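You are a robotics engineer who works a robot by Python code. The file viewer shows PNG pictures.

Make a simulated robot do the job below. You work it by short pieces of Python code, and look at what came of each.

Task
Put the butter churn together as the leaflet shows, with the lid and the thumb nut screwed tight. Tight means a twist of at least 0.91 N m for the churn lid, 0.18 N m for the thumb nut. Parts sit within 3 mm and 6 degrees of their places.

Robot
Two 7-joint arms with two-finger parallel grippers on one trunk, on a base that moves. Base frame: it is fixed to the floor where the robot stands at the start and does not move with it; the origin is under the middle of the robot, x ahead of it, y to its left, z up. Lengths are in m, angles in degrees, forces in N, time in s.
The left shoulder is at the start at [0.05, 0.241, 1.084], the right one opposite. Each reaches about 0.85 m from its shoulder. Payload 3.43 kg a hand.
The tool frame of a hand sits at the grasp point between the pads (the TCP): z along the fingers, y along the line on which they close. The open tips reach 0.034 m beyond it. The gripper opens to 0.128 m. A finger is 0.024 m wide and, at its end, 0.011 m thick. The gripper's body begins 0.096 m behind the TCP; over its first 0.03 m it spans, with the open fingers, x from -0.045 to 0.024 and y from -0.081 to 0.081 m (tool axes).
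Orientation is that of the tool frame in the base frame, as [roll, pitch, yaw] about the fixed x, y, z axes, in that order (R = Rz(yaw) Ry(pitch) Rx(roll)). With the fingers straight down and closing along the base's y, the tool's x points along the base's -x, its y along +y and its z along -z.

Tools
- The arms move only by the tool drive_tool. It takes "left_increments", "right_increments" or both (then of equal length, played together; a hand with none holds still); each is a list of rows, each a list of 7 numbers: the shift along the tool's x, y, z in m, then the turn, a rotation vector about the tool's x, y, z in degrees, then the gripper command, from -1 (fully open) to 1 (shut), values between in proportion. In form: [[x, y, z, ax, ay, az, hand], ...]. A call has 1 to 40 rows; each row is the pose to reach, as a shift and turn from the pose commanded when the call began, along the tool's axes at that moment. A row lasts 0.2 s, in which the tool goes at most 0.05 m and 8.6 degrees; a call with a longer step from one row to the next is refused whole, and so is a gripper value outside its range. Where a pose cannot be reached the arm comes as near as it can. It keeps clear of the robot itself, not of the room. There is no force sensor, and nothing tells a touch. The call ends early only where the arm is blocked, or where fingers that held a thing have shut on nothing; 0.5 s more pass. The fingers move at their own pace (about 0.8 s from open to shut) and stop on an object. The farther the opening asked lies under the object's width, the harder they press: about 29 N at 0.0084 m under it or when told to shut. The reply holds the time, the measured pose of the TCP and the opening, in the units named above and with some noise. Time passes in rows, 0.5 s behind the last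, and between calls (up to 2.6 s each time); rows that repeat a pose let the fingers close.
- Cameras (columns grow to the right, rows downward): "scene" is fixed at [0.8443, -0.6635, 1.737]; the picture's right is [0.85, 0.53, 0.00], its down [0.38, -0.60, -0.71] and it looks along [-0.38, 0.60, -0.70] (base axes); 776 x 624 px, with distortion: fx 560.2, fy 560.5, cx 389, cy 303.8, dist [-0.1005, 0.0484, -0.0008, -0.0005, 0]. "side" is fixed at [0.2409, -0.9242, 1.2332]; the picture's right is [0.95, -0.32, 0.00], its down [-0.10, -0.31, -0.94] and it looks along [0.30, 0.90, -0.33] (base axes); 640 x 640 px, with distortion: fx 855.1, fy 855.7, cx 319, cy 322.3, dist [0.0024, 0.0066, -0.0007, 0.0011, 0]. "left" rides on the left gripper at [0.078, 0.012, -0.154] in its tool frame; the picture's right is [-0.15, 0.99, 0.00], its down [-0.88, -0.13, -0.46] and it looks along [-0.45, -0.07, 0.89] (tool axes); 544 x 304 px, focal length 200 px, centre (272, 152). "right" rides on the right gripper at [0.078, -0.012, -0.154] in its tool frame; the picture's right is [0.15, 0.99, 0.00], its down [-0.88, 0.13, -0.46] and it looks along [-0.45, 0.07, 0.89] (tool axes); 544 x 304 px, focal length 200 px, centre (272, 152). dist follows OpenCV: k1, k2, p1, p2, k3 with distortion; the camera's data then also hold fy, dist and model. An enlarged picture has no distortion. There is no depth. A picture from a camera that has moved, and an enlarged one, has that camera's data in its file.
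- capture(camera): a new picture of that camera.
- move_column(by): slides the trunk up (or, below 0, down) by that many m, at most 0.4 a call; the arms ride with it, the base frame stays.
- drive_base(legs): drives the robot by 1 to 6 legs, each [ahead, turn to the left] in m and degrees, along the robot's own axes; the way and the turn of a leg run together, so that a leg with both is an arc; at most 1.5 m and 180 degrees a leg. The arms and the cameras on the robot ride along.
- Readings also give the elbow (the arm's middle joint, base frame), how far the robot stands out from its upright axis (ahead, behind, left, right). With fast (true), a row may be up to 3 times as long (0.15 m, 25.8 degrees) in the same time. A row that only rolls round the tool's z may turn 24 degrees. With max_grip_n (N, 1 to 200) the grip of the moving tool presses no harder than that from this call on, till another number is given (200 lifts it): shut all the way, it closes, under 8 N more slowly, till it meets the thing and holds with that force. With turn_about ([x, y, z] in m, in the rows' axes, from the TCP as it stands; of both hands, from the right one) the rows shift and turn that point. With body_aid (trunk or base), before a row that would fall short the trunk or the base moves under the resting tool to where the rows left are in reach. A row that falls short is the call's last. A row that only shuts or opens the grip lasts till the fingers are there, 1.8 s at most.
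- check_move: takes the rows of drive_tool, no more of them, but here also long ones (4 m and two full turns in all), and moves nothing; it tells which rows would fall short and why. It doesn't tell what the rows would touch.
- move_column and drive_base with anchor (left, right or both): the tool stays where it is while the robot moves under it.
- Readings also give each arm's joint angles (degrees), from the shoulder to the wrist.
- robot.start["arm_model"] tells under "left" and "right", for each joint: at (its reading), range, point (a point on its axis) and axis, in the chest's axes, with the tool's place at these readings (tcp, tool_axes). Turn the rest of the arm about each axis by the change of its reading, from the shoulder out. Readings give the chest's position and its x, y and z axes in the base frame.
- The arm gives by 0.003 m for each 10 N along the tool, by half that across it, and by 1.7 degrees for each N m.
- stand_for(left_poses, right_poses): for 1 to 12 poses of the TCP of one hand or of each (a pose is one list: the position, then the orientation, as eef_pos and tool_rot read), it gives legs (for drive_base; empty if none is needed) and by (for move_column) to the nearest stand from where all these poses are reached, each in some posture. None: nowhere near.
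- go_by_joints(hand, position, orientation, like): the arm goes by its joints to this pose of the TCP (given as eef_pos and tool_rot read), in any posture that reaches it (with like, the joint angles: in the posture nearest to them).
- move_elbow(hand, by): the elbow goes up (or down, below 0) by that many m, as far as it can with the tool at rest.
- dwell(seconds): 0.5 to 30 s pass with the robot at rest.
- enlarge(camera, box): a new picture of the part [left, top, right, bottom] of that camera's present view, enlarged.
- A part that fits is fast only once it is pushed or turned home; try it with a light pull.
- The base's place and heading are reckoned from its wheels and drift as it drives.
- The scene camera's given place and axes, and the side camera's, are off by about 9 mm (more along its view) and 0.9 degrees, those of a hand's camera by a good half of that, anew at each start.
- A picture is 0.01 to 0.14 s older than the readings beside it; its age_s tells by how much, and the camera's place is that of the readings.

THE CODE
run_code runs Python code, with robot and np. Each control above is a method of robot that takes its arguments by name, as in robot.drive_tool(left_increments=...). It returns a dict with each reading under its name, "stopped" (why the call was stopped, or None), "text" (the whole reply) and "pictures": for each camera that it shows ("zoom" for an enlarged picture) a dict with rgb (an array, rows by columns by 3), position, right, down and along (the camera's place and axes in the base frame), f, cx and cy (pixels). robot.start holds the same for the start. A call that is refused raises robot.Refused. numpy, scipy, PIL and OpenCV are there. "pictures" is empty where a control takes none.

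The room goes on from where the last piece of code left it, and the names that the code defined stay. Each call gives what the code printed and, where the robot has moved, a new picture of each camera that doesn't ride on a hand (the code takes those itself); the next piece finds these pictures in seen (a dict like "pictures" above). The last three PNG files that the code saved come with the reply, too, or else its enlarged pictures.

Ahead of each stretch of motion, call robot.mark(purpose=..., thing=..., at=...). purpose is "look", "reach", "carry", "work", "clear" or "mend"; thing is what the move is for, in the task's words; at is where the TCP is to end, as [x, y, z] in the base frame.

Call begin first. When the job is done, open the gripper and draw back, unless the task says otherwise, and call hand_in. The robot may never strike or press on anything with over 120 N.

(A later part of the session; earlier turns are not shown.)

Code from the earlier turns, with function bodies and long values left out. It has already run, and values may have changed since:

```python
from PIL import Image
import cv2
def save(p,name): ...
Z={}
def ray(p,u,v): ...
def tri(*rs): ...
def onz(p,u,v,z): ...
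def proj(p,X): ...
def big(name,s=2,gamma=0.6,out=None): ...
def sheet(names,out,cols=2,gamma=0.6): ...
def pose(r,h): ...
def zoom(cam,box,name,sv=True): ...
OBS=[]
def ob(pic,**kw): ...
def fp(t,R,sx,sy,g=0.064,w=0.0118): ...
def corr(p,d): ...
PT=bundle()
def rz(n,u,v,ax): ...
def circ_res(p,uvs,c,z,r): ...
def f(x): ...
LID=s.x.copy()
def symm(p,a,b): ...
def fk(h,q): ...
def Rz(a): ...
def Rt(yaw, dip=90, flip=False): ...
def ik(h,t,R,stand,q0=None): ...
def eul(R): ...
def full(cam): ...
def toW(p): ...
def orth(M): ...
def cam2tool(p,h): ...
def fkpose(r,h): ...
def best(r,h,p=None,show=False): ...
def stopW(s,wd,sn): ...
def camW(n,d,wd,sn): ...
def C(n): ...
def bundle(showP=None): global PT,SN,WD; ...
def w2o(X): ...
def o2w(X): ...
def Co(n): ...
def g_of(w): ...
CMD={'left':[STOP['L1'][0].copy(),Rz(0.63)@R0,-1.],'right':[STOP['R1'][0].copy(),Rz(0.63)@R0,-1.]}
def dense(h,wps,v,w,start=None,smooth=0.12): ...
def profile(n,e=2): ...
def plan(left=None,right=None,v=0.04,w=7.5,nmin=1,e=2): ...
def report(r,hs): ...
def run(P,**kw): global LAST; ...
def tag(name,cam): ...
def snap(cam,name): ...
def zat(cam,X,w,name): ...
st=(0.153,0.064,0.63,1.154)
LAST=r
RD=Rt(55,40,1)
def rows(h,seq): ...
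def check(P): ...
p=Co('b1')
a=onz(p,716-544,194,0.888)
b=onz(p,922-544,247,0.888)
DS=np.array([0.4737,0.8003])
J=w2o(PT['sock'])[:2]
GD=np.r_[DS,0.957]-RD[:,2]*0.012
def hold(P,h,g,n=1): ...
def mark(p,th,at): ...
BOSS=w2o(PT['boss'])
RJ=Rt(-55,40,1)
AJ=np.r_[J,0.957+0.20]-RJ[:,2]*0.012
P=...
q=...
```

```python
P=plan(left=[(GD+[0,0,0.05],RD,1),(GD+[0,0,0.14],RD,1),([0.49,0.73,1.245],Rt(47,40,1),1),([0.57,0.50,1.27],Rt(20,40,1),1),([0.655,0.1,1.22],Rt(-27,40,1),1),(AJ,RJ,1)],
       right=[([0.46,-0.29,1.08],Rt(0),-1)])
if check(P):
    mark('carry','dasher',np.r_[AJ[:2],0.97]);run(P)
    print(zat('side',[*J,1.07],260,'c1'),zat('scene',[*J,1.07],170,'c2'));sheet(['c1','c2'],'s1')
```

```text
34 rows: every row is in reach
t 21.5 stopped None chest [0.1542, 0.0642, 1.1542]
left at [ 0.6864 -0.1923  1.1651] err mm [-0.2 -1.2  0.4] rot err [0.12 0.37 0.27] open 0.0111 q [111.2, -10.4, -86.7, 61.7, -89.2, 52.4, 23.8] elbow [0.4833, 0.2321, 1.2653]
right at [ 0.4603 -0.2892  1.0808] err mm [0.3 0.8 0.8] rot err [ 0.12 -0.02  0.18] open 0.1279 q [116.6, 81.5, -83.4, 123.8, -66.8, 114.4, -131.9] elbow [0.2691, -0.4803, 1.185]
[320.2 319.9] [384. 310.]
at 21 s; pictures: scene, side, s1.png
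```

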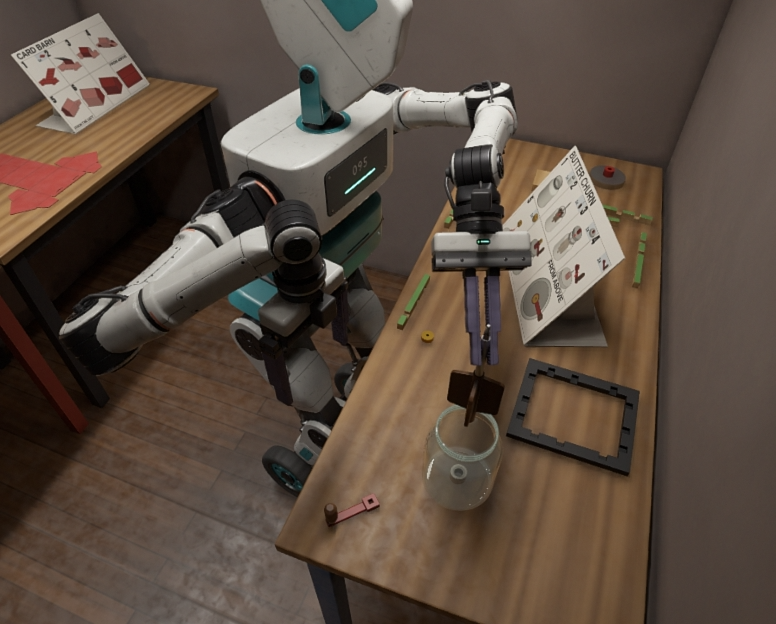

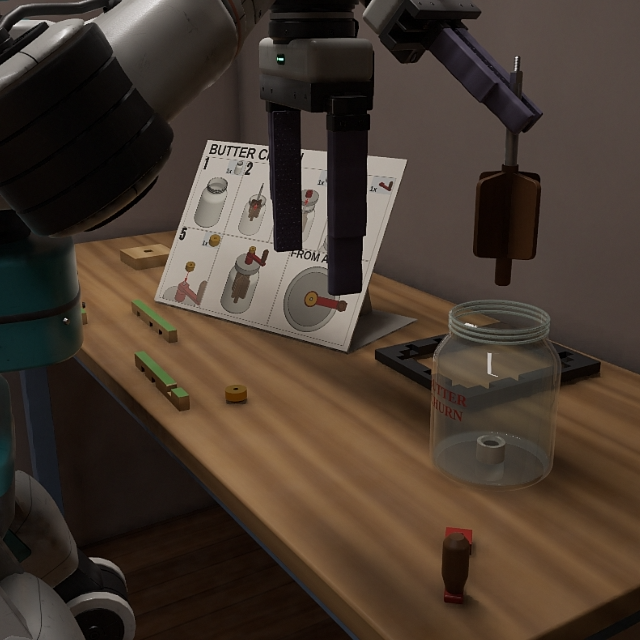

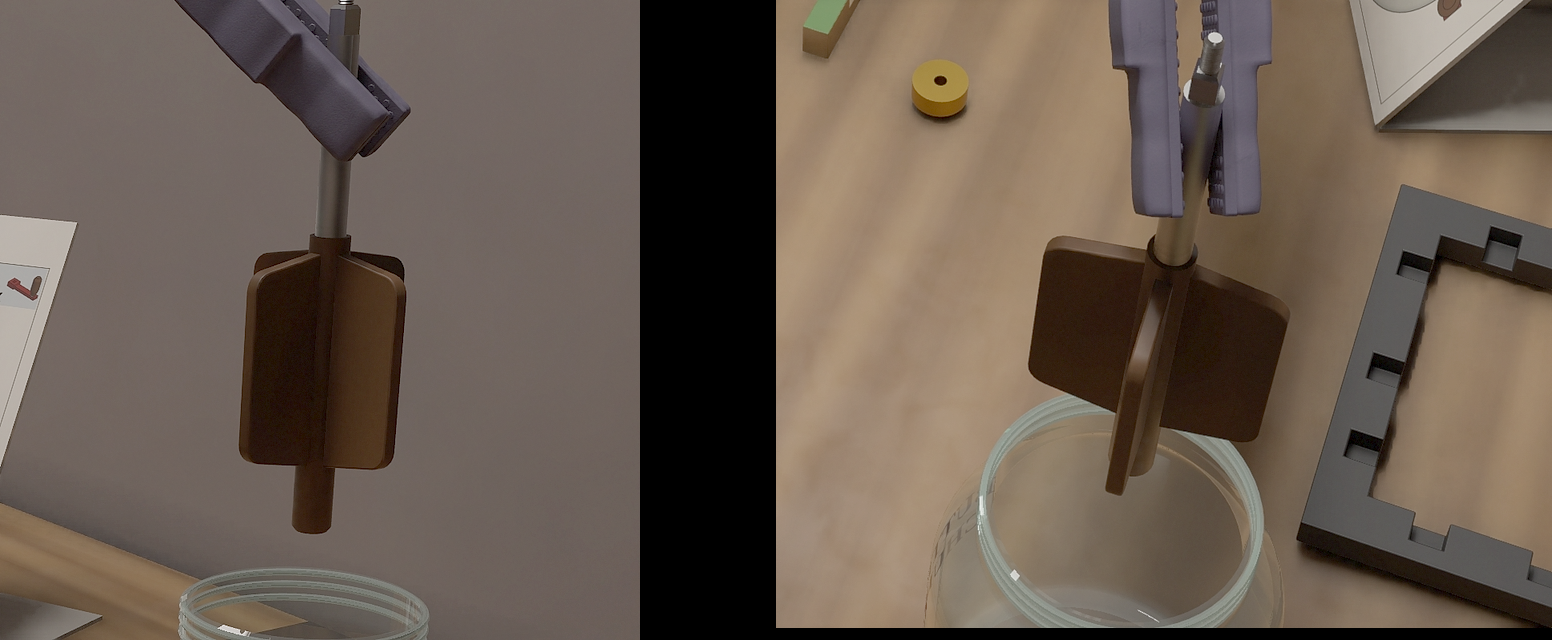

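```python
def rz(n,u,v,ax):
    o,d=ray(Co(n),u,v); t=((np.array(ax[:2])-o[:2])@d[:2])/(d[:2]@d[:2]); X=o+t*d
    e=X[:2]-ax[:2]; s=d[1]*e[0]-d[0]*e[1]
    return round(float(np.sign(s)*np.linalg.norm(e)),4),round(float(X[2]),4)
def circle(c,r,n=72): 
    a=np.linspace(0,2*np.pi,n,endpoint=False);return np.array(c)+r*np.c_[np.cos(a),np.sin(a),0*a]
def sheet(names,out,cols=2,gamma=0.6,pts=None):
    ims=[np.ascontiguousarray((255*(Z[n]['rgb']/255.)**gamma).astype(np.uint8)) for n in names]
    if pts is not None:
        for n,i in zip(names,ims):
            for u,v in proj(Co(n),pts):
                if abs(u)<2000 and abs(v)<2000: cv2.circle(i,(int(u*16),int(v*16)),14,(0,255,0),-1,cv2.LINE_AA,4)
    h=max(i.shape[0] for i in ims);w=max(i.shape[1] for i in ims)
    A=np.zeros((h*((len(ims)+cols-1)//cols),w*cols,3),np.uint8)
    for k,i in enumerate(ims): A[(k//cols)*h:(k//cols)*h+i.shape[0],(k%cols)*w:(k%cols)*w+i.shape[1]]=i
    Image.fromarray(A).save(out+'.png')
print(zat('side',[*J,0.99],60,'c3'),zat('side',[*J,1.19],60,'c4'));sheet(['c3','c4'],'s1')
print(zat('scene',[*J,0.99],50,'c5'),zat('scene',[*J,1.19],50,'c6'));sheet(['c5','c6'],'s2')
snap('right','c7');print(zat('right',[*J,0.807],70,'c8'),zat('right',w2o(PT['Hc']),90,'c9'),zat('left',[*J,1.19],60,'c10'));sheet(['c7','c8','c9','c10'],'s3')
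```

```text
[321.6 317.4] [320.2 321.2]
[387.6 314.3] [386.7 314.7]
[274.2 152.2] [271.6 150. ] [276. 151.]
at 21 s; pictures: s1.png, s2.png, s3.png
```

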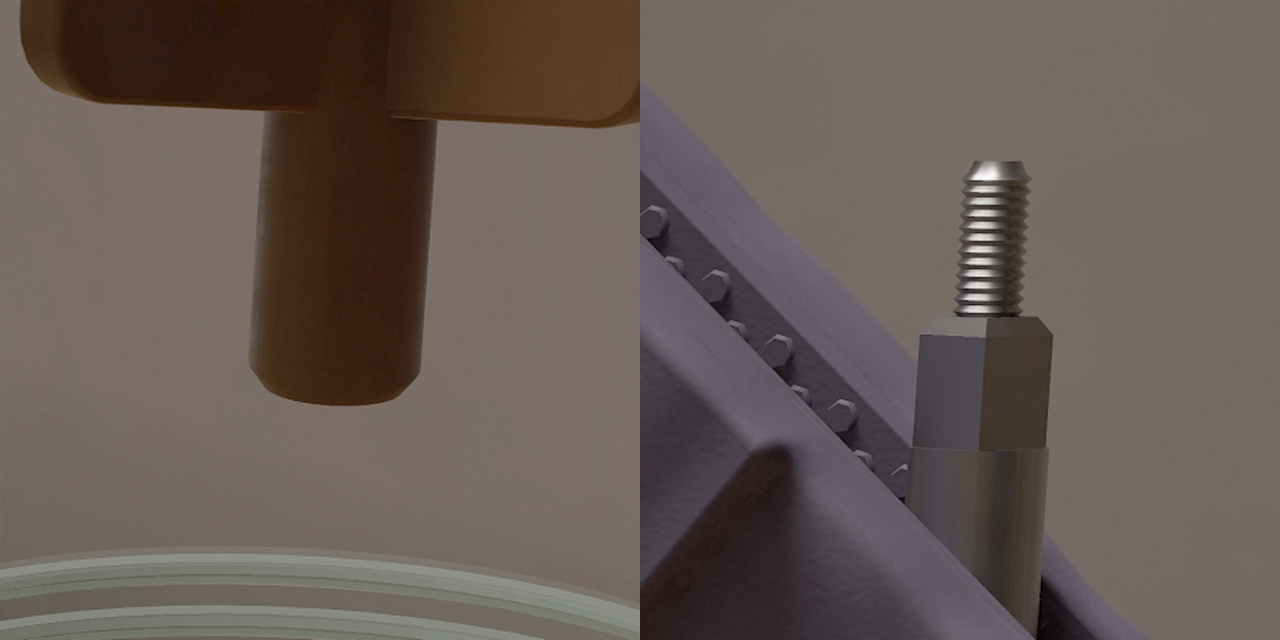

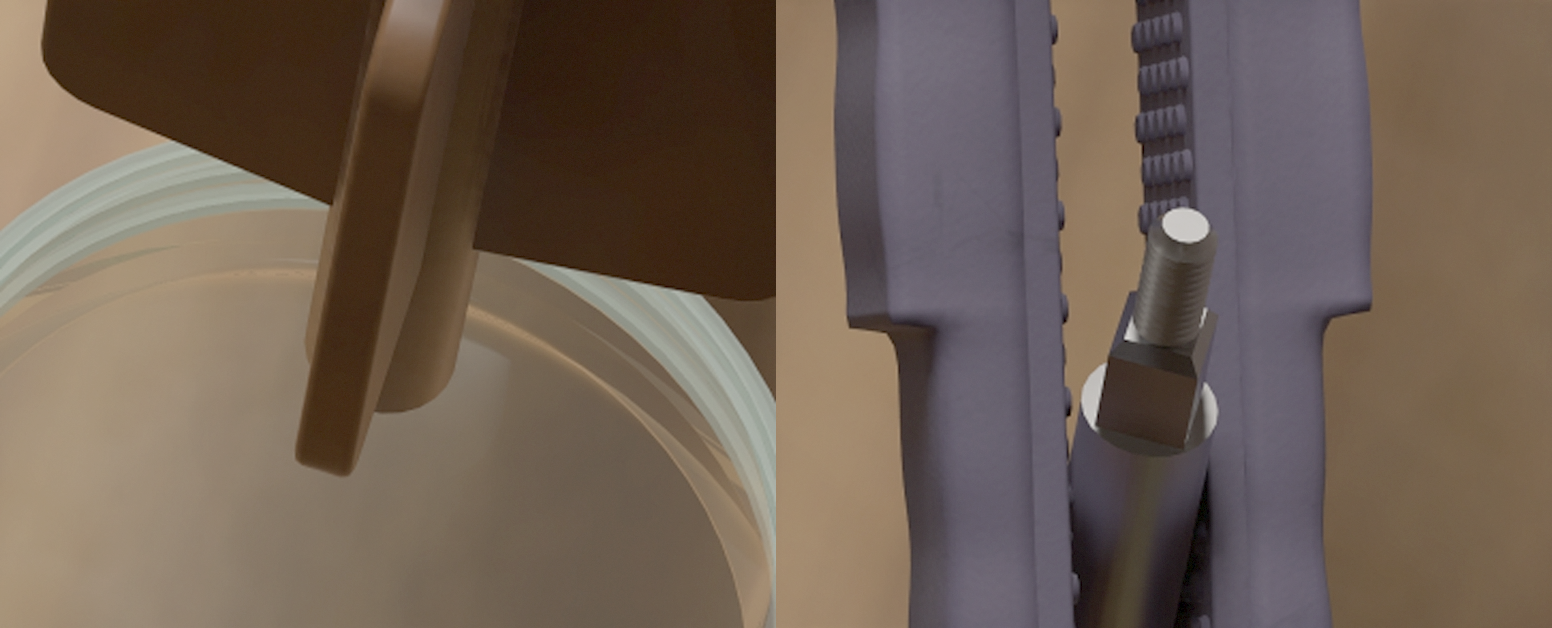

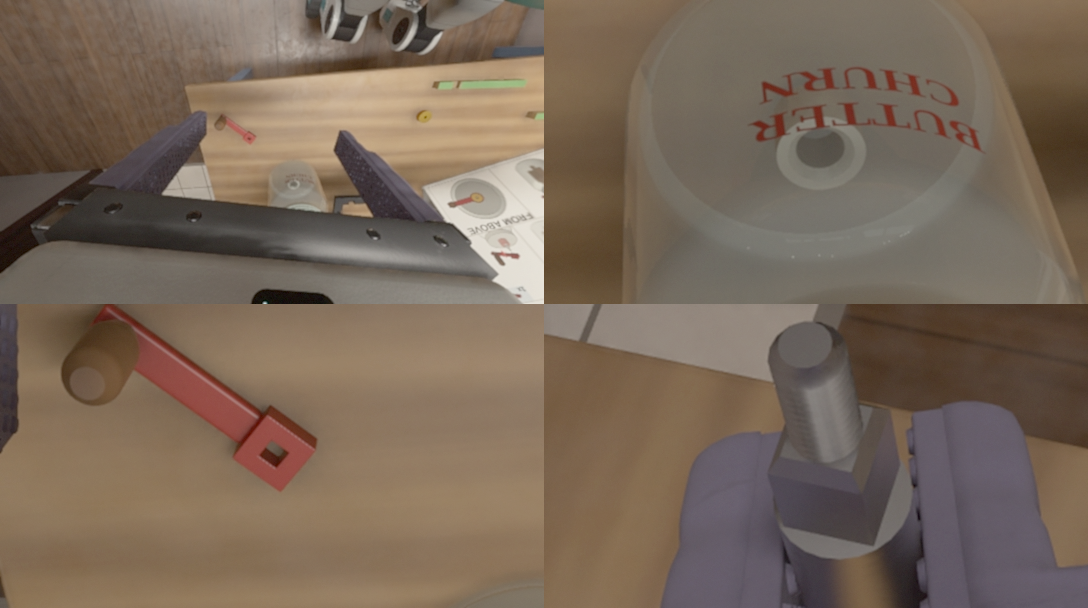

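```python
ob('c4',tip2=(997.5-640,161));ob('c6',tip2=(1185.5-776,225));ob('c10',tip2=(804.5-544,345.5-304))
ob('c8',sock=(821-544,152.5));ob('c9',Hc=(274.5,453.5-304),H1=(316,446-304),H2=(281,491-304),H3=(267,413-304),H4=(234,458-304),hand=(87,382-304))
bundle(['Hc','hand','nut','sock','tip','tip2'])
J=w2o(PT['sock'])[:2];print('J',w2o(PT['sock']),'tip',w2o(PT['tip2']))
peg=tri(ray(Co('c3'),334.5,368),ray(Co('c5'),380,349));print(peg)
for uv in [(249,366),(420,370),(263,115),(437,123),(266,388),(402,392)]: print(rz('c3',*uv,J))
for uv in [(306,340),(455,362),(473,252),(329,207)]: print(rz('c5',*uv,J))
T2=w2o(PT['tip2'])
for uv in [(973,161),(1023,162),(962,180),(1032,182),(989,317),(919,335),(1053,336),(908,446),(1049,448)]: print(rz('c4',uv[0]-640,uv[1],T2))
print('rim',rz('jarL_side',259,228,J),rz('jarR_side',1052-640,272,J),rz('jar_scene',237,170,J),rz('jar_scene',556,200,J))
```

```text
c9 H1 [0.1072 2.3862]
Lf1 finger [ 4.0582 -0.3755] 2.6
Lf1 finger [ 2.3173 -3.7138] 2.6
Lf2 finger [-3.9749 -1.0715] 2.7
Rf1 finger [ 4.8464 -1.5359] 2.7
Rf2 finger [-5.1266  3.0797] 2.5
Rf2 finger [-3.5438 -2.959 ] 2.6
fl_scene finger [-0.7348 -2.3118] 1.6
f_side finger [ 3.5428 -1.9301] 2.6
scene [-0.0062  0.0086 -0.0054] [-0.8375 -0.3421 -0.7409]
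side [0.0038 0.0013 0.0039] [0.1091 0.3647 0.7155]
left [-0.0019 -0.0003  0.0081] [ 0.028   0.3684 -0.0375]
right [-0.001   0.0032  0.0059] [-0.3302  0.0317  0.2759]
drift [-0.0006 -0.0008  0.0002] [0.0006 0.0007 0.001 ]
Hc [ 0.5846 -0.326   0.7918] [0.0008 0.0008 0.0008]
hand [ 0.5465 -0.3895  0.8378] [0.0008 0.0008 0.0006]
nut [0.473  0.0629 0.7958] [0.0006 0.0006 0.0006]
sock [ 0.6907 -0.1987  0.808 ] [0.0008 0.0008 0.0008]
tip [0.473  0.7995 1.0017] [0.001  0.0009 0.0008]
tip2 [ 0.6918 -0.2009  1.2037] [0.0007 0.0007 0.0005]
J [ 0.6912 -0.1981  0.808 ] tip [ 0.6923 -0.2002  1.2037]
(array([ 0.6917, -0.1999,  0.9861]), [0.0, 0.0])
(-0.0066, 0.9855)
(0.0092, 0.986)
(-0.0067, 1.01)
(0.0093, 1.01)
(-0.0049, 0.9834)
(0.0077, 0.9837)
(-0.008, 0.9821)
(0.0077, 0.9843)
(0.0072, 1.0048)
(-0.0081, 1.0071)
(-0.002, 1.2037)
(0.0022, 1.2036)
(-0.0029, 1.2021)
(0.0031, 1.202)
(0.0001, 1.1907)
(-0.0057, 1.1892)
(0.0057, 1.1892)
(-0.0061, 1.1799)
(0.0059, 1.1798)
rim (-0.0509, 0.9435) (0.051, 0.9448) (-0.0499, 0.942) (0.0492, 0.9666)
at 21 s; pictures: none, as the robot has not moved
```

```python
t=CMD['left'][0]+[-0.0005,0.0018,0]
P=plan(left=[(t+[0,0,-0.04],None,1),(t+[0,0,-0.169],None,1)],v=0.028)
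run(P)
print(zat('side',[*J,0.808],70,'d1'),zat('scene',[*J,0.808],45,'d2'),zat('right',[*J,0.808],40,'d3'),zat('side',[*J,1.02],50,'d4'));sheet(['d1','d2','d3','d4'],'s1')
```

```text
t 23.4 stopped None chest [0.1542, 0.0642, 1.1549]
left at [ 0.6861 -0.1893  0.9946] err mm [-0.  -0.  -1.1] rot err [0.13 0.34 0.26] open 0.0111 q [98.2, -8.4, -101.5, 72.3, -108.3, 37.1, 40.6] elbow [0.5035, 0.2445, 1.1969]
[321.5 319.4] [390.7 313.8] [266.7 156.2] [321.2 324.7]
at 23 s; pictures: scene, side, s1.png
```

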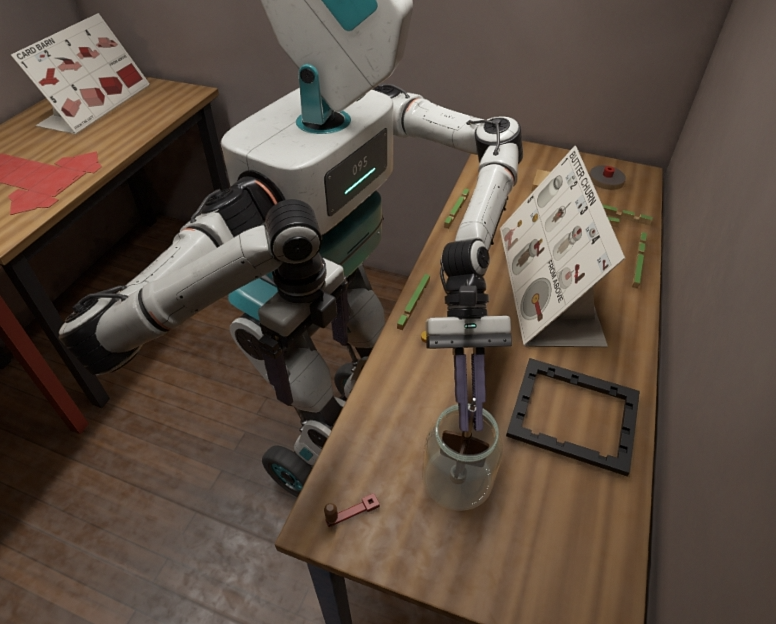

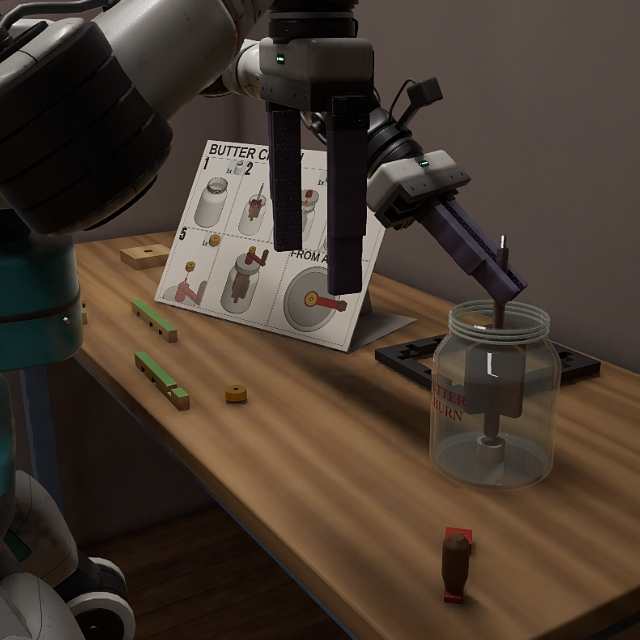

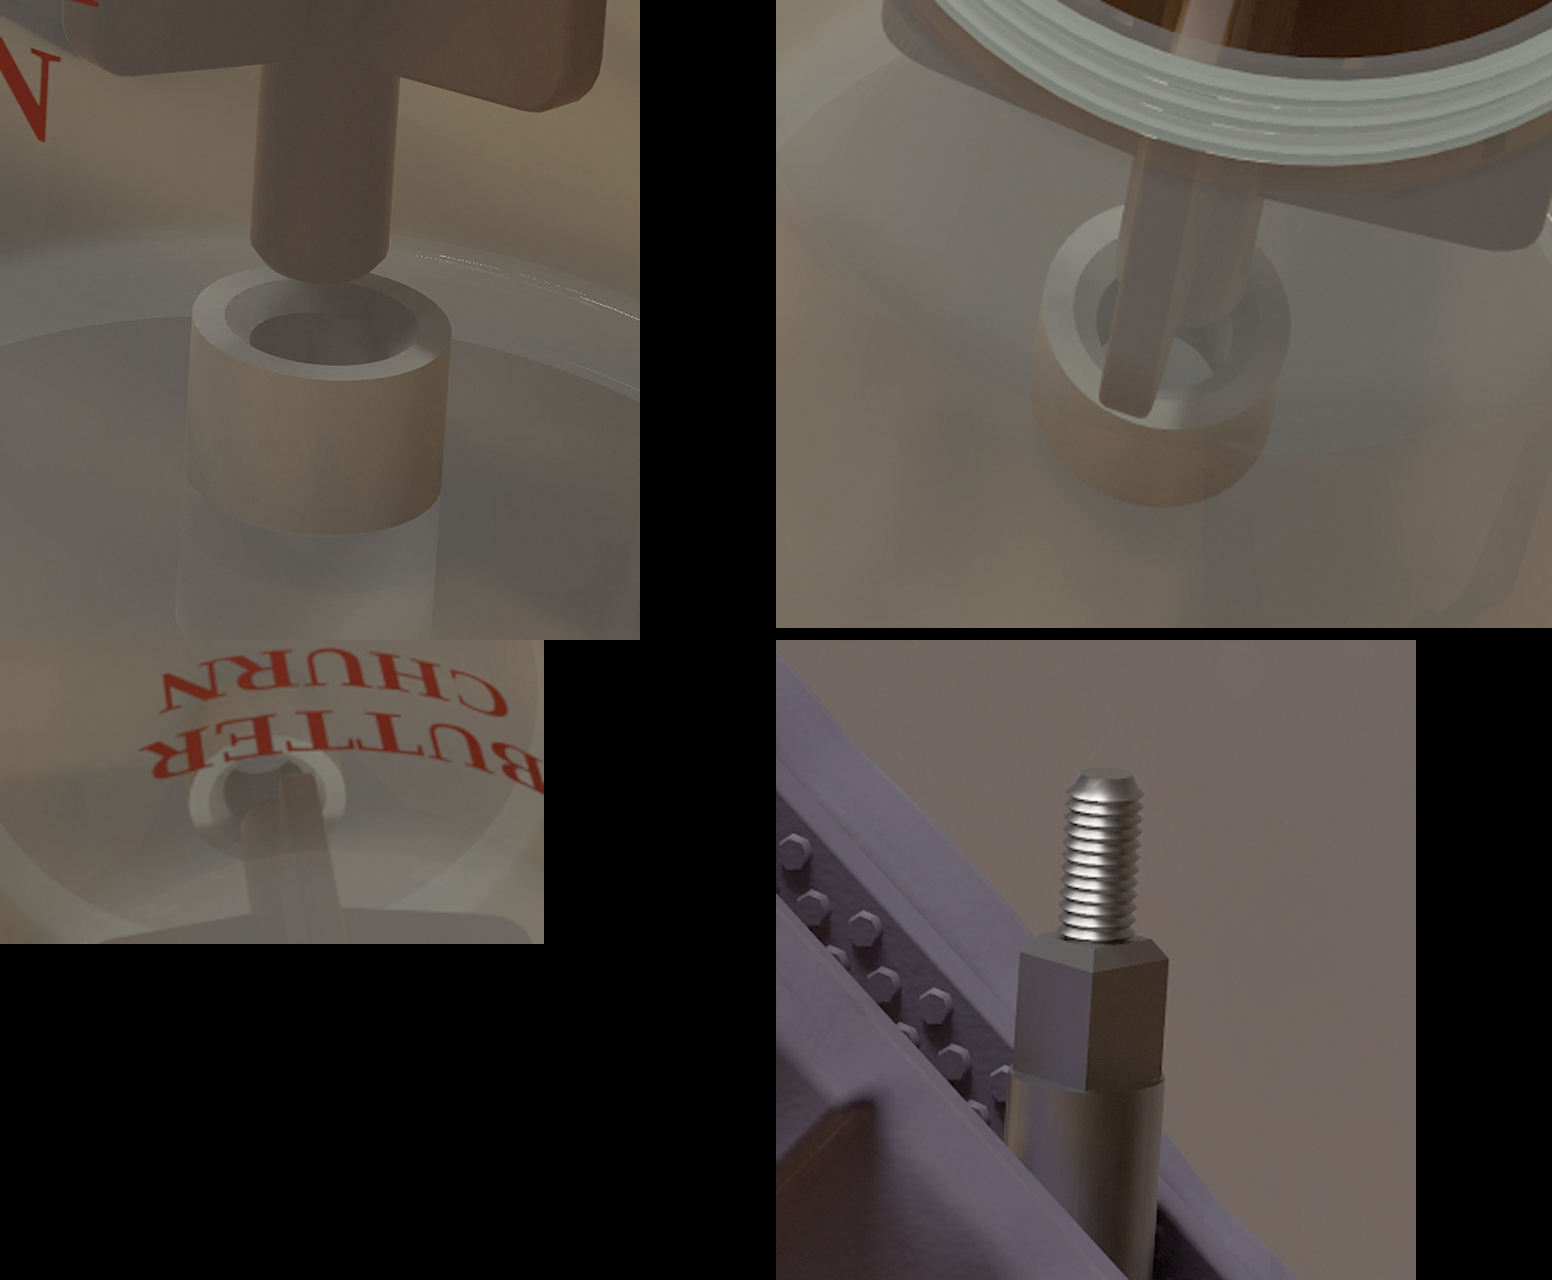

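```python
for uv in [(251,243),(389,252),(186,470),(441,488),(192,315),(451,332),(249,335),(394,342)]: print(rz('d1',*uv,J))
print(rz('d2',1117-776,262,J),rz('d2',1249-776,280,J),rz('d4',1105-776,774-640,J))
t=CMD['left'][0]+[0.0002,-0.0002,0]
mark('work','dasher',t+[0,0,-0.027])
P=plan(left=[(t+[0,0,-0.0295],None,1)],v=0.008)
run(P)
print(zat('side',[*J,0.808],70,'d1'),zat('side',[*J,0.995],50,'d4'));sheet(['d1','d4'],'s1')
```

```text
(-0.0086, 0.8172)
(0.0072, 0.8175)
(-0.0147, 0.7868)
(0.015, 0.7875)
(-0.015, 0.8072)
(0.0149, 0.808)
(-0.0083, 0.8052)
(0.0085, 0.8059)
(-0.007, 0.8176) (0.0088, 0.8211) (-0.0003, 1.0351)
t 24.9 stopped None chest [0.1537, 0.0643, 1.155]
left at [ 0.6859 -0.1904  0.9684] err mm [-0.4 -1.   2.2] rot err [-0.04  0.09  0.21] open 0.0111 q [95.3, -8.8, -103.3, 71.7, -112.5, 35.1, 42.8] elbow [0.5043, 0.2409, 1.1785]
[321.5 319.4] [314.4 314. ]
at 25 s; pictures: scene, side, s1.png
```

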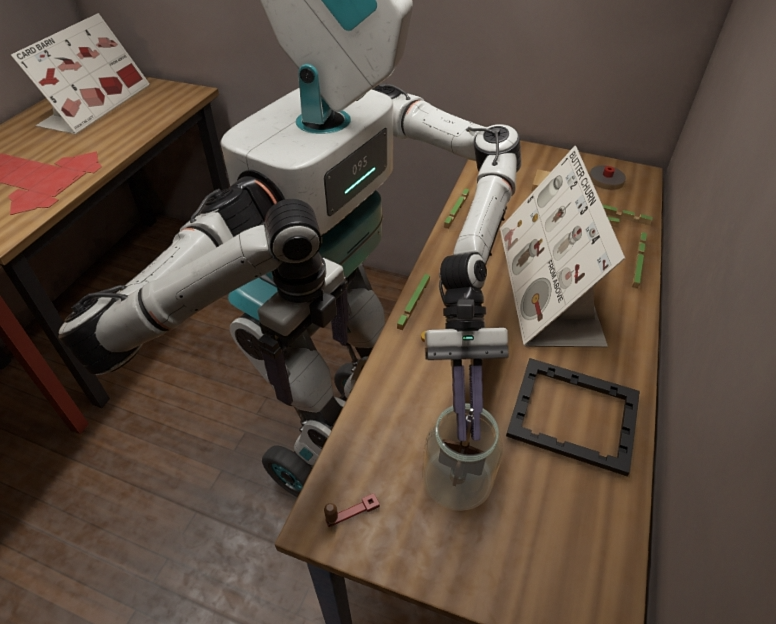

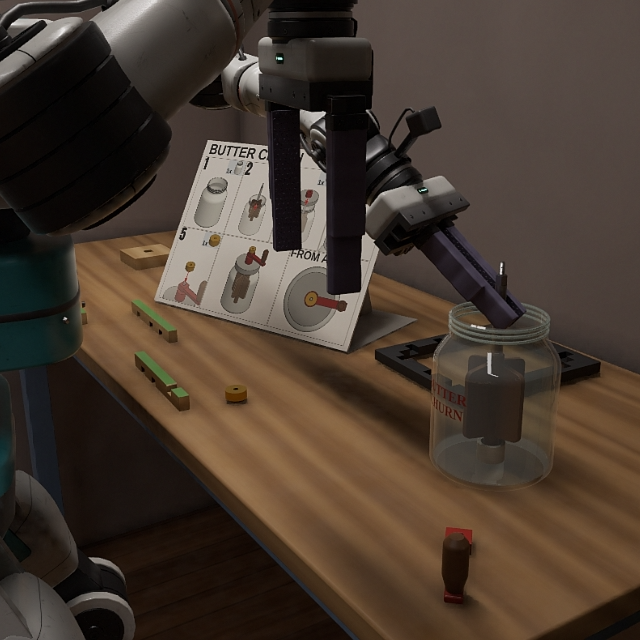

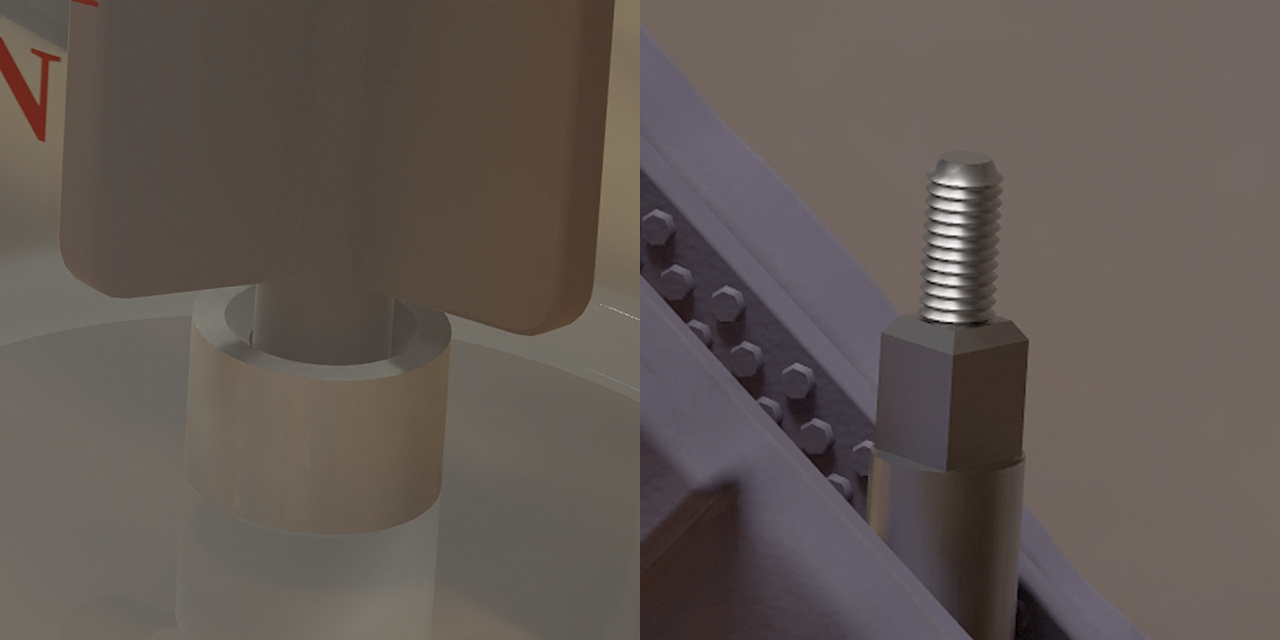

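```python
print(rz('d4',966-640,157,J))
RL=Rt(57,35,1)
def hv(a): return np.array([np.cos(np.radians(a)),np.sin(np.radians(a)),0])
GL=np.r_[BOSS[:2],0.831]-hv(57)*0.018
t=CMD['left'][0]+[0,0,0.002]
go=g_of(0.036)
P=plan(left=[(t+[0,0,0.03],None,go),(t+[-0.012,0.02,0.10],None,go),([0.64,0.1,1.13],Rt(-25,38,1),go),([0.585,0.50,1.15],Rt(22,36,1),g_of(0.05)),([0.575,0.76,1.08],Rt(50,35,1),g_of(0.06)),(GL+[-0.011,-0.017,0.06],RL,g_of(0.06))])
for s_ in P['left']: s_[2]=min(s_[2],go)
P['left']=[[CMD['left'][0],CMD['left'][1],go]]+P['left']
q=LAST['left_joint angles']
def leafd(X):
    a,b,c=PT['LBL'],PT['LBR'],PT['LTL'];u=b-a;v=c-a
    s=np.clip((X-a)@u/(u@u),0,1);w=np.clip((X-a)@v/(v@v),0,1);return np.linalg.norm(X-a-s*u-w*v)
for t,R,g in P['left'][::3]:
    q,e,el=ik('left',t,R,st,q);wr=t-R[:,2]*0.236
    print(t,q,e,el,np.round([leafd(t+R[:,2]*.034),min(leafd(t+R@[-0.03,y,-0.1]) for y in(-.08,.08)),leafd(wr),leafd((wr+el)/2)],3))
ok=check(P)
```

```text
(0.0001, 1.0077)
[ 0.6863 -0.1894  0.9662] [  95.   -9. -103.   72. -113.   35.   43.] 0.0 [0.504 0.243 1.176] [0.405 0.286 0.346 0.298]
[ 0.679  -0.1787  1.0511] [ 103.   -5.  -97.   76. -104.   42.   38.] 0.0 [0.501 0.26  1.22 ] [0.421 0.308 0.382 0.328]
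[ 0.6594 -0.0809  1.1051] [ 112.   10.  -95.   98. -111.   53.   60.] 0.0 [0.488 0.341 1.267] [0.347 0.267 0.394 0.344]
[0.6474 0.0353 1.1236] [ 117.   27.  -95.  116. -113.   61.   70.] 0.0 [0.455 0.43  1.281] [0.252 0.235 0.387 0.34 ]
[0.6326 0.1523 1.1343] [ 121.   44.  -96.  129. -112.   69.   75.] 0.0 [0.402 0.508 1.276] [0.178 0.221 0.38  0.337]
[0.6138 0.2689 1.1425] [ 126.   61.  -96.  137. -110.   77.   74.] 0.0 [0.334 0.569 1.25 ] [0.138 0.213 0.373 0.334]
[0.5962 0.3858 1.148 ] [ 128.   78.  -96.  139. -111.   85.   67.] 0.0 [0.263 0.606 1.203] [0.104 0.201 0.358 0.327]
[0.5848 0.5035 1.15  ] [ 128.   91.  -95.  134. -116.   88.   59.] 0.0 [0.209 0.616 1.161] [0.086 0.183 0.33  0.323]
[0.5788 0.6203 1.133 ] [ 125.   99.  -97.  124. -124.   84.   52.] 0.0 [0.173 0.614 1.134] [0.087 0.143 0.282 0.314]
[0.5752 0.7317 1.0938] [ 121.  102. -102.  110. -133.   76.   52.] 0.0 [0.16  0.613 1.127] [0.16  0.083 0.223 0.297]
[0.5783 0.8265 1.0249] [ 117.  100. -111.   93. -137.   59.   56.] 0.0 [0.168 0.614 1.131] [0.256 0.104 0.173 0.275]
[0.5888 0.8909 0.9265] [ 105.   90. -123.   72. -138.   37.   70.] 0.0 [0.216 0.616 1.148] [0.347 0.189 0.159 0.237]
36 rows: every row is in reach
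at 25 s; pictures: scene, side
```

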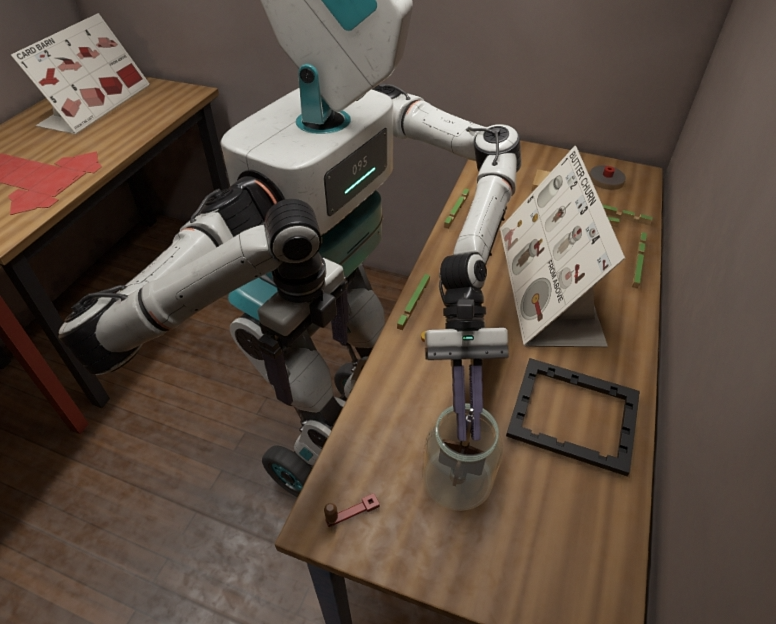

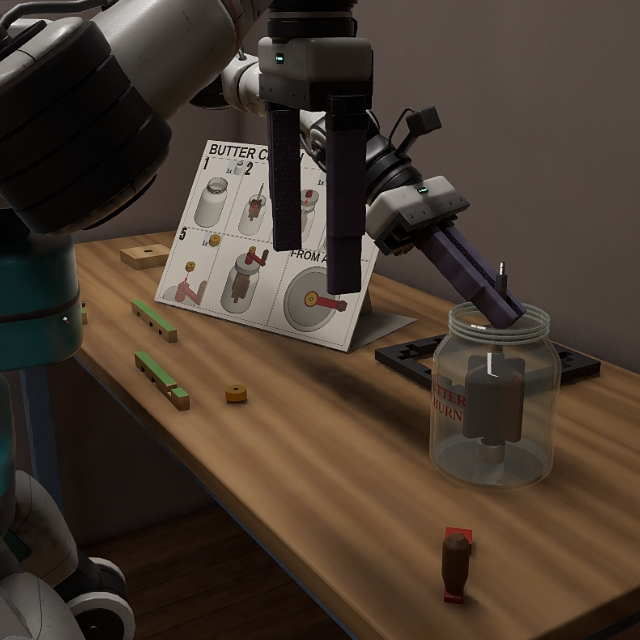

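```python
up=t+[-0.008,0.012,0.09]
P=plan(left=[(t+[0,0,0.03],None,go),(up,None,go)],v=0.03)
for s_ in P['left']: s_[2]=go
P['left']=[[CMD['left'][0],CMD['left'][1],go]]+P['left']
mark('clear','dasher',up);run(P)
P=plan(left=[([0.655,0.1,1.13],Rt(-25,38,1),go),([0.595,0.50,1.16],Rt(22,36,1),g_of(0.05)),([0.575,0.76,1.09],Rt(50,35,1),g_of(0.06)),(GL+[-0.011,-0.017,0.06],RL,g_of(0.06))],v=0.045)
if check(P):
    mark('reach','churn lid',GL);run(P)
    print(zat('left',BOSS-[0,0,0.01],160,'e1'),zat('side',[*J,0.995],50,'e2'),zat('scene',[*J,0.995],40,'e3'),zat('scene',BOSS+[0,0,0.03],70,'e4'));sheet(['e2','e3'],'s1');big('e1',2,0.7);big('e4',1,0.7)
```

```text
t 33.6 stopped None chest [0.1539, 0.0643, 1.153]
left at [0.6269 0.6752 0.9853] err mm [  46.2 -227.7  -31.2] rot err [-0.04  0.18  0.09] open 0.0359 q [89.8, 63.5, -103.2, 12.8, -28.7, 100.8, -103.0] elbow [0.3542, 0.5754, 1.1481]
42 rows: every row is in reach
STOPPED time_s: 43.4
left_eef_pos: [0.6346, 0.6393, 0.9512]
left_tool_rot: [173.0, -58.5, 59.0]
left_opening: 0.0592
left_joint angles: [107.2, 83.6, -124.2, 114.4, -156.7, 74.3, 104.1]
left_elbow: [0.2486, 0.6126, 1.1583]
right_eef_pos: [0.4588, -0.2916, 1.0817]
right_tool_rot: [179.8, 0.1, -179.8]
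right_opening: 0.1279
right_joint angles: [120.9, 81.7, -88.0, 123.9, -66.7, 113.8, -132.2]
right_elbow: [0.2643, -0.4787, 1.1872]
left joints allow a turn about the tool's z of: [280.0, -70.0]
trunk travel left (down, up): [-0.327, 0.074]
robot x, y, heading: [0.1518, 0.0644, 0.6]
stands out: [0.541, 0.28, 0.622, 0.609]
chest position: [0.1517, 0.0625, 1.1532]
chest axes: [[0.9999, 0.0103, 0.0012], [-0.0104, 0.9999, 0.0012], [-0.0012, -0.0012, 1.0]]
stopped in row 40 (left hand): the arm was blocked; the commanded pose is now the measured one
t 43.4 stopped stopped in row 40 (left hand): the arm was blocked; the commanded pose is now the measured one chest [0.1517, 0.0625, 1.1532]
left at [0.6339 0.6388 0.9505] err mm [  45.9 -251.2   19. ] rot err [ 0.85 -5.07 -2.73] open 0.0592 q [107.2, 83.6, -124.2, 114.4, -156.7, 74.3, 104.1] elbow [0.2486, 0.6126, 1.1583]
[270.4 151.4] [314.4 314. ] [394.3 318.3] [389.1 318.1]
at 43 s; pictures: scene, side, s1.png, e1.png, e4.png
```

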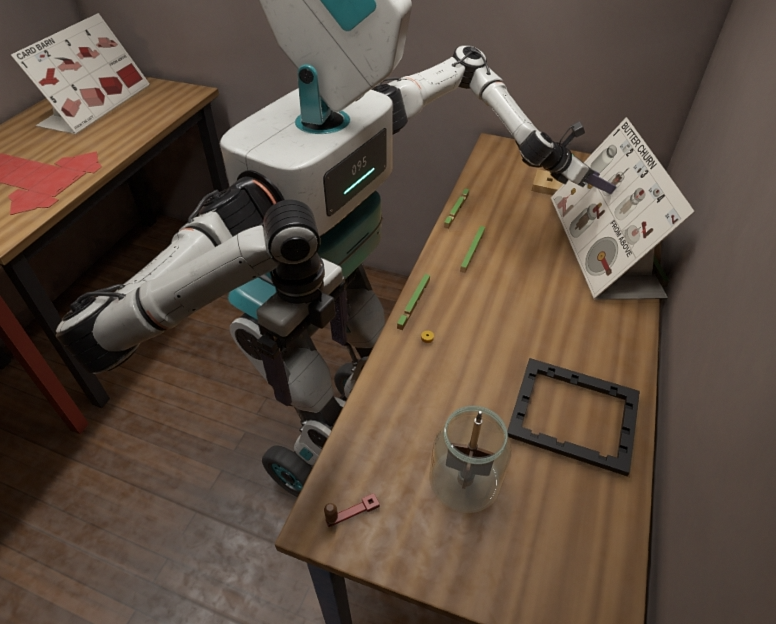

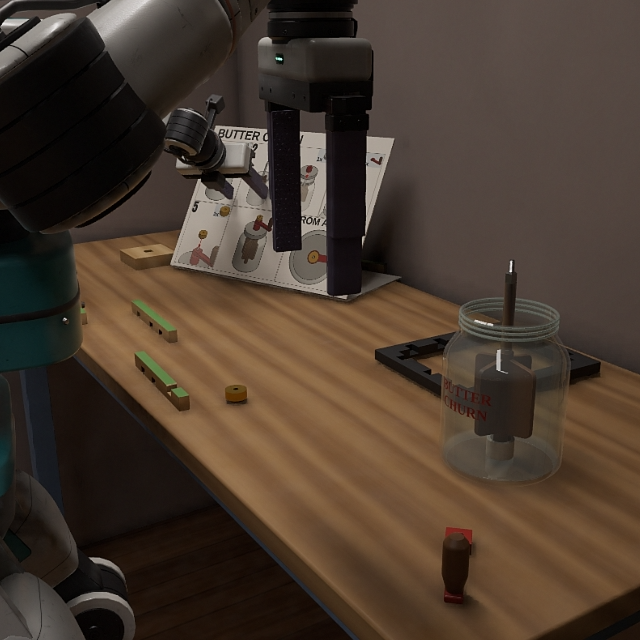

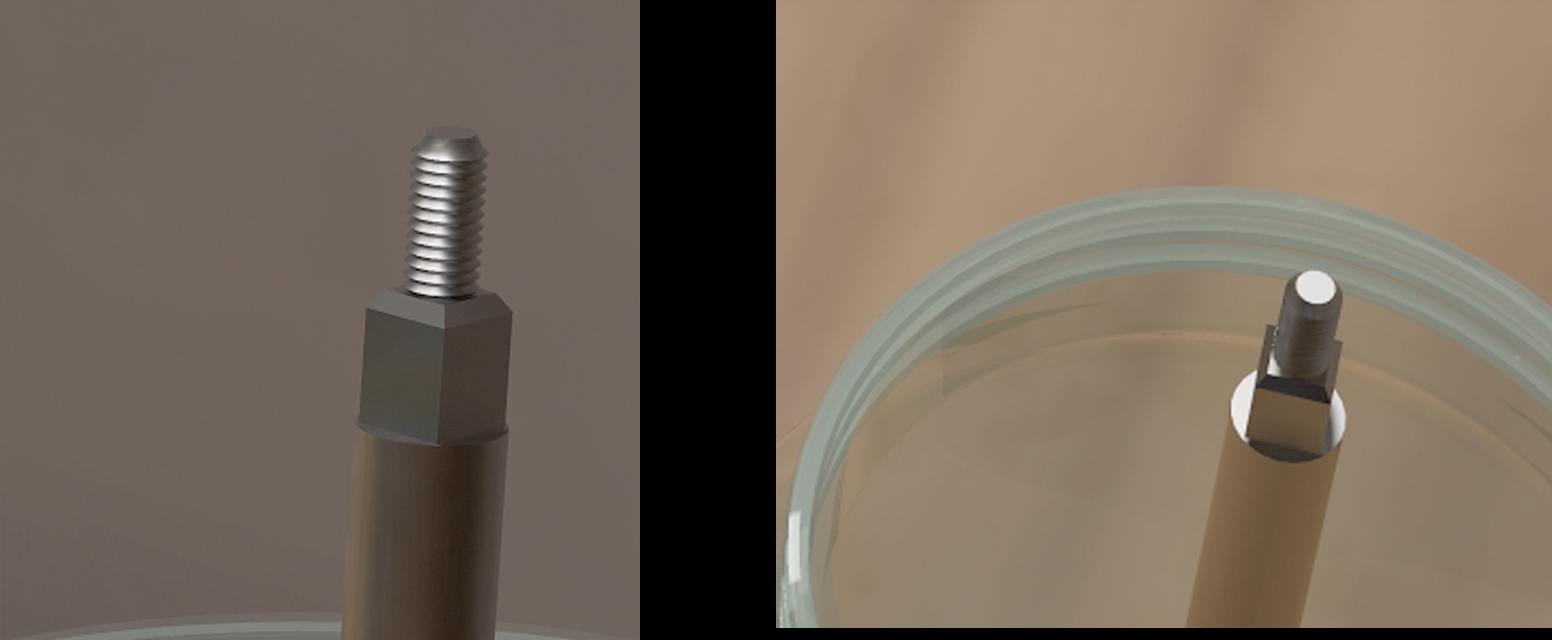

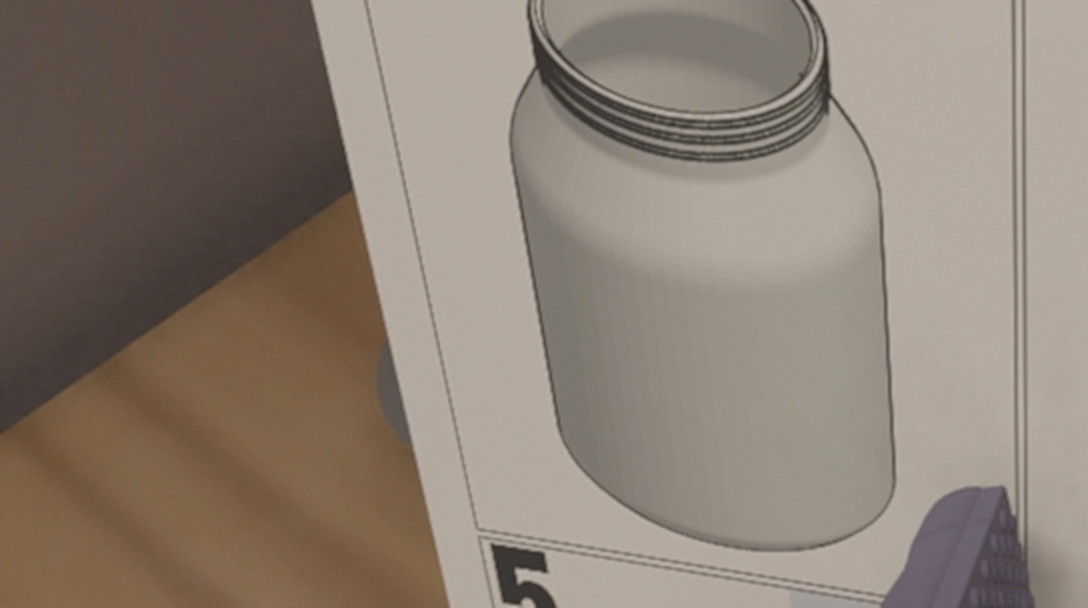

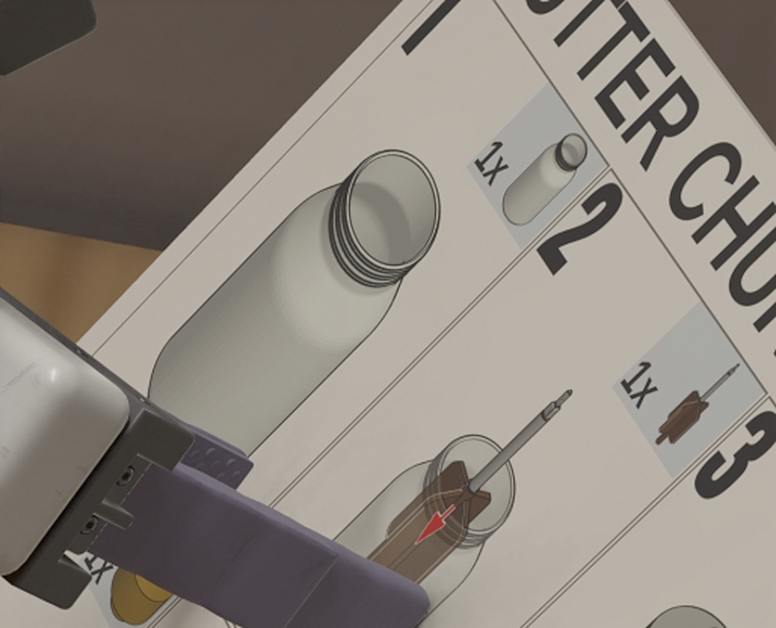

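```python
def resync(h):
    a,b=best(LAST,h);CMD[h]=[a,b,CMD[h][2]]
resync('left');print(CMD['left'],eul(CMD['left'][1]))
snap('left','m0');big('m0',2,0.7)
zoom('scene',[520,100,720,320],'m1',False);big('m1',1.5,0.6)
zoom('side',[150,110,420,310],'m2',False);big('m2',1.5,0.6)
```

```text
[array([0.6339, 0.6388, 0.9505]), array([[ 0.2696,  0.7976,  0.5396],
       [ 0.4484, -0.5998,  0.6627],
       [ 0.8522,  0.0633, -0.5194]]), 0.0625] [173.048  -58.4516  58.9899]
at 43 s; pictures: m0.png, m1.png, m2.png
```

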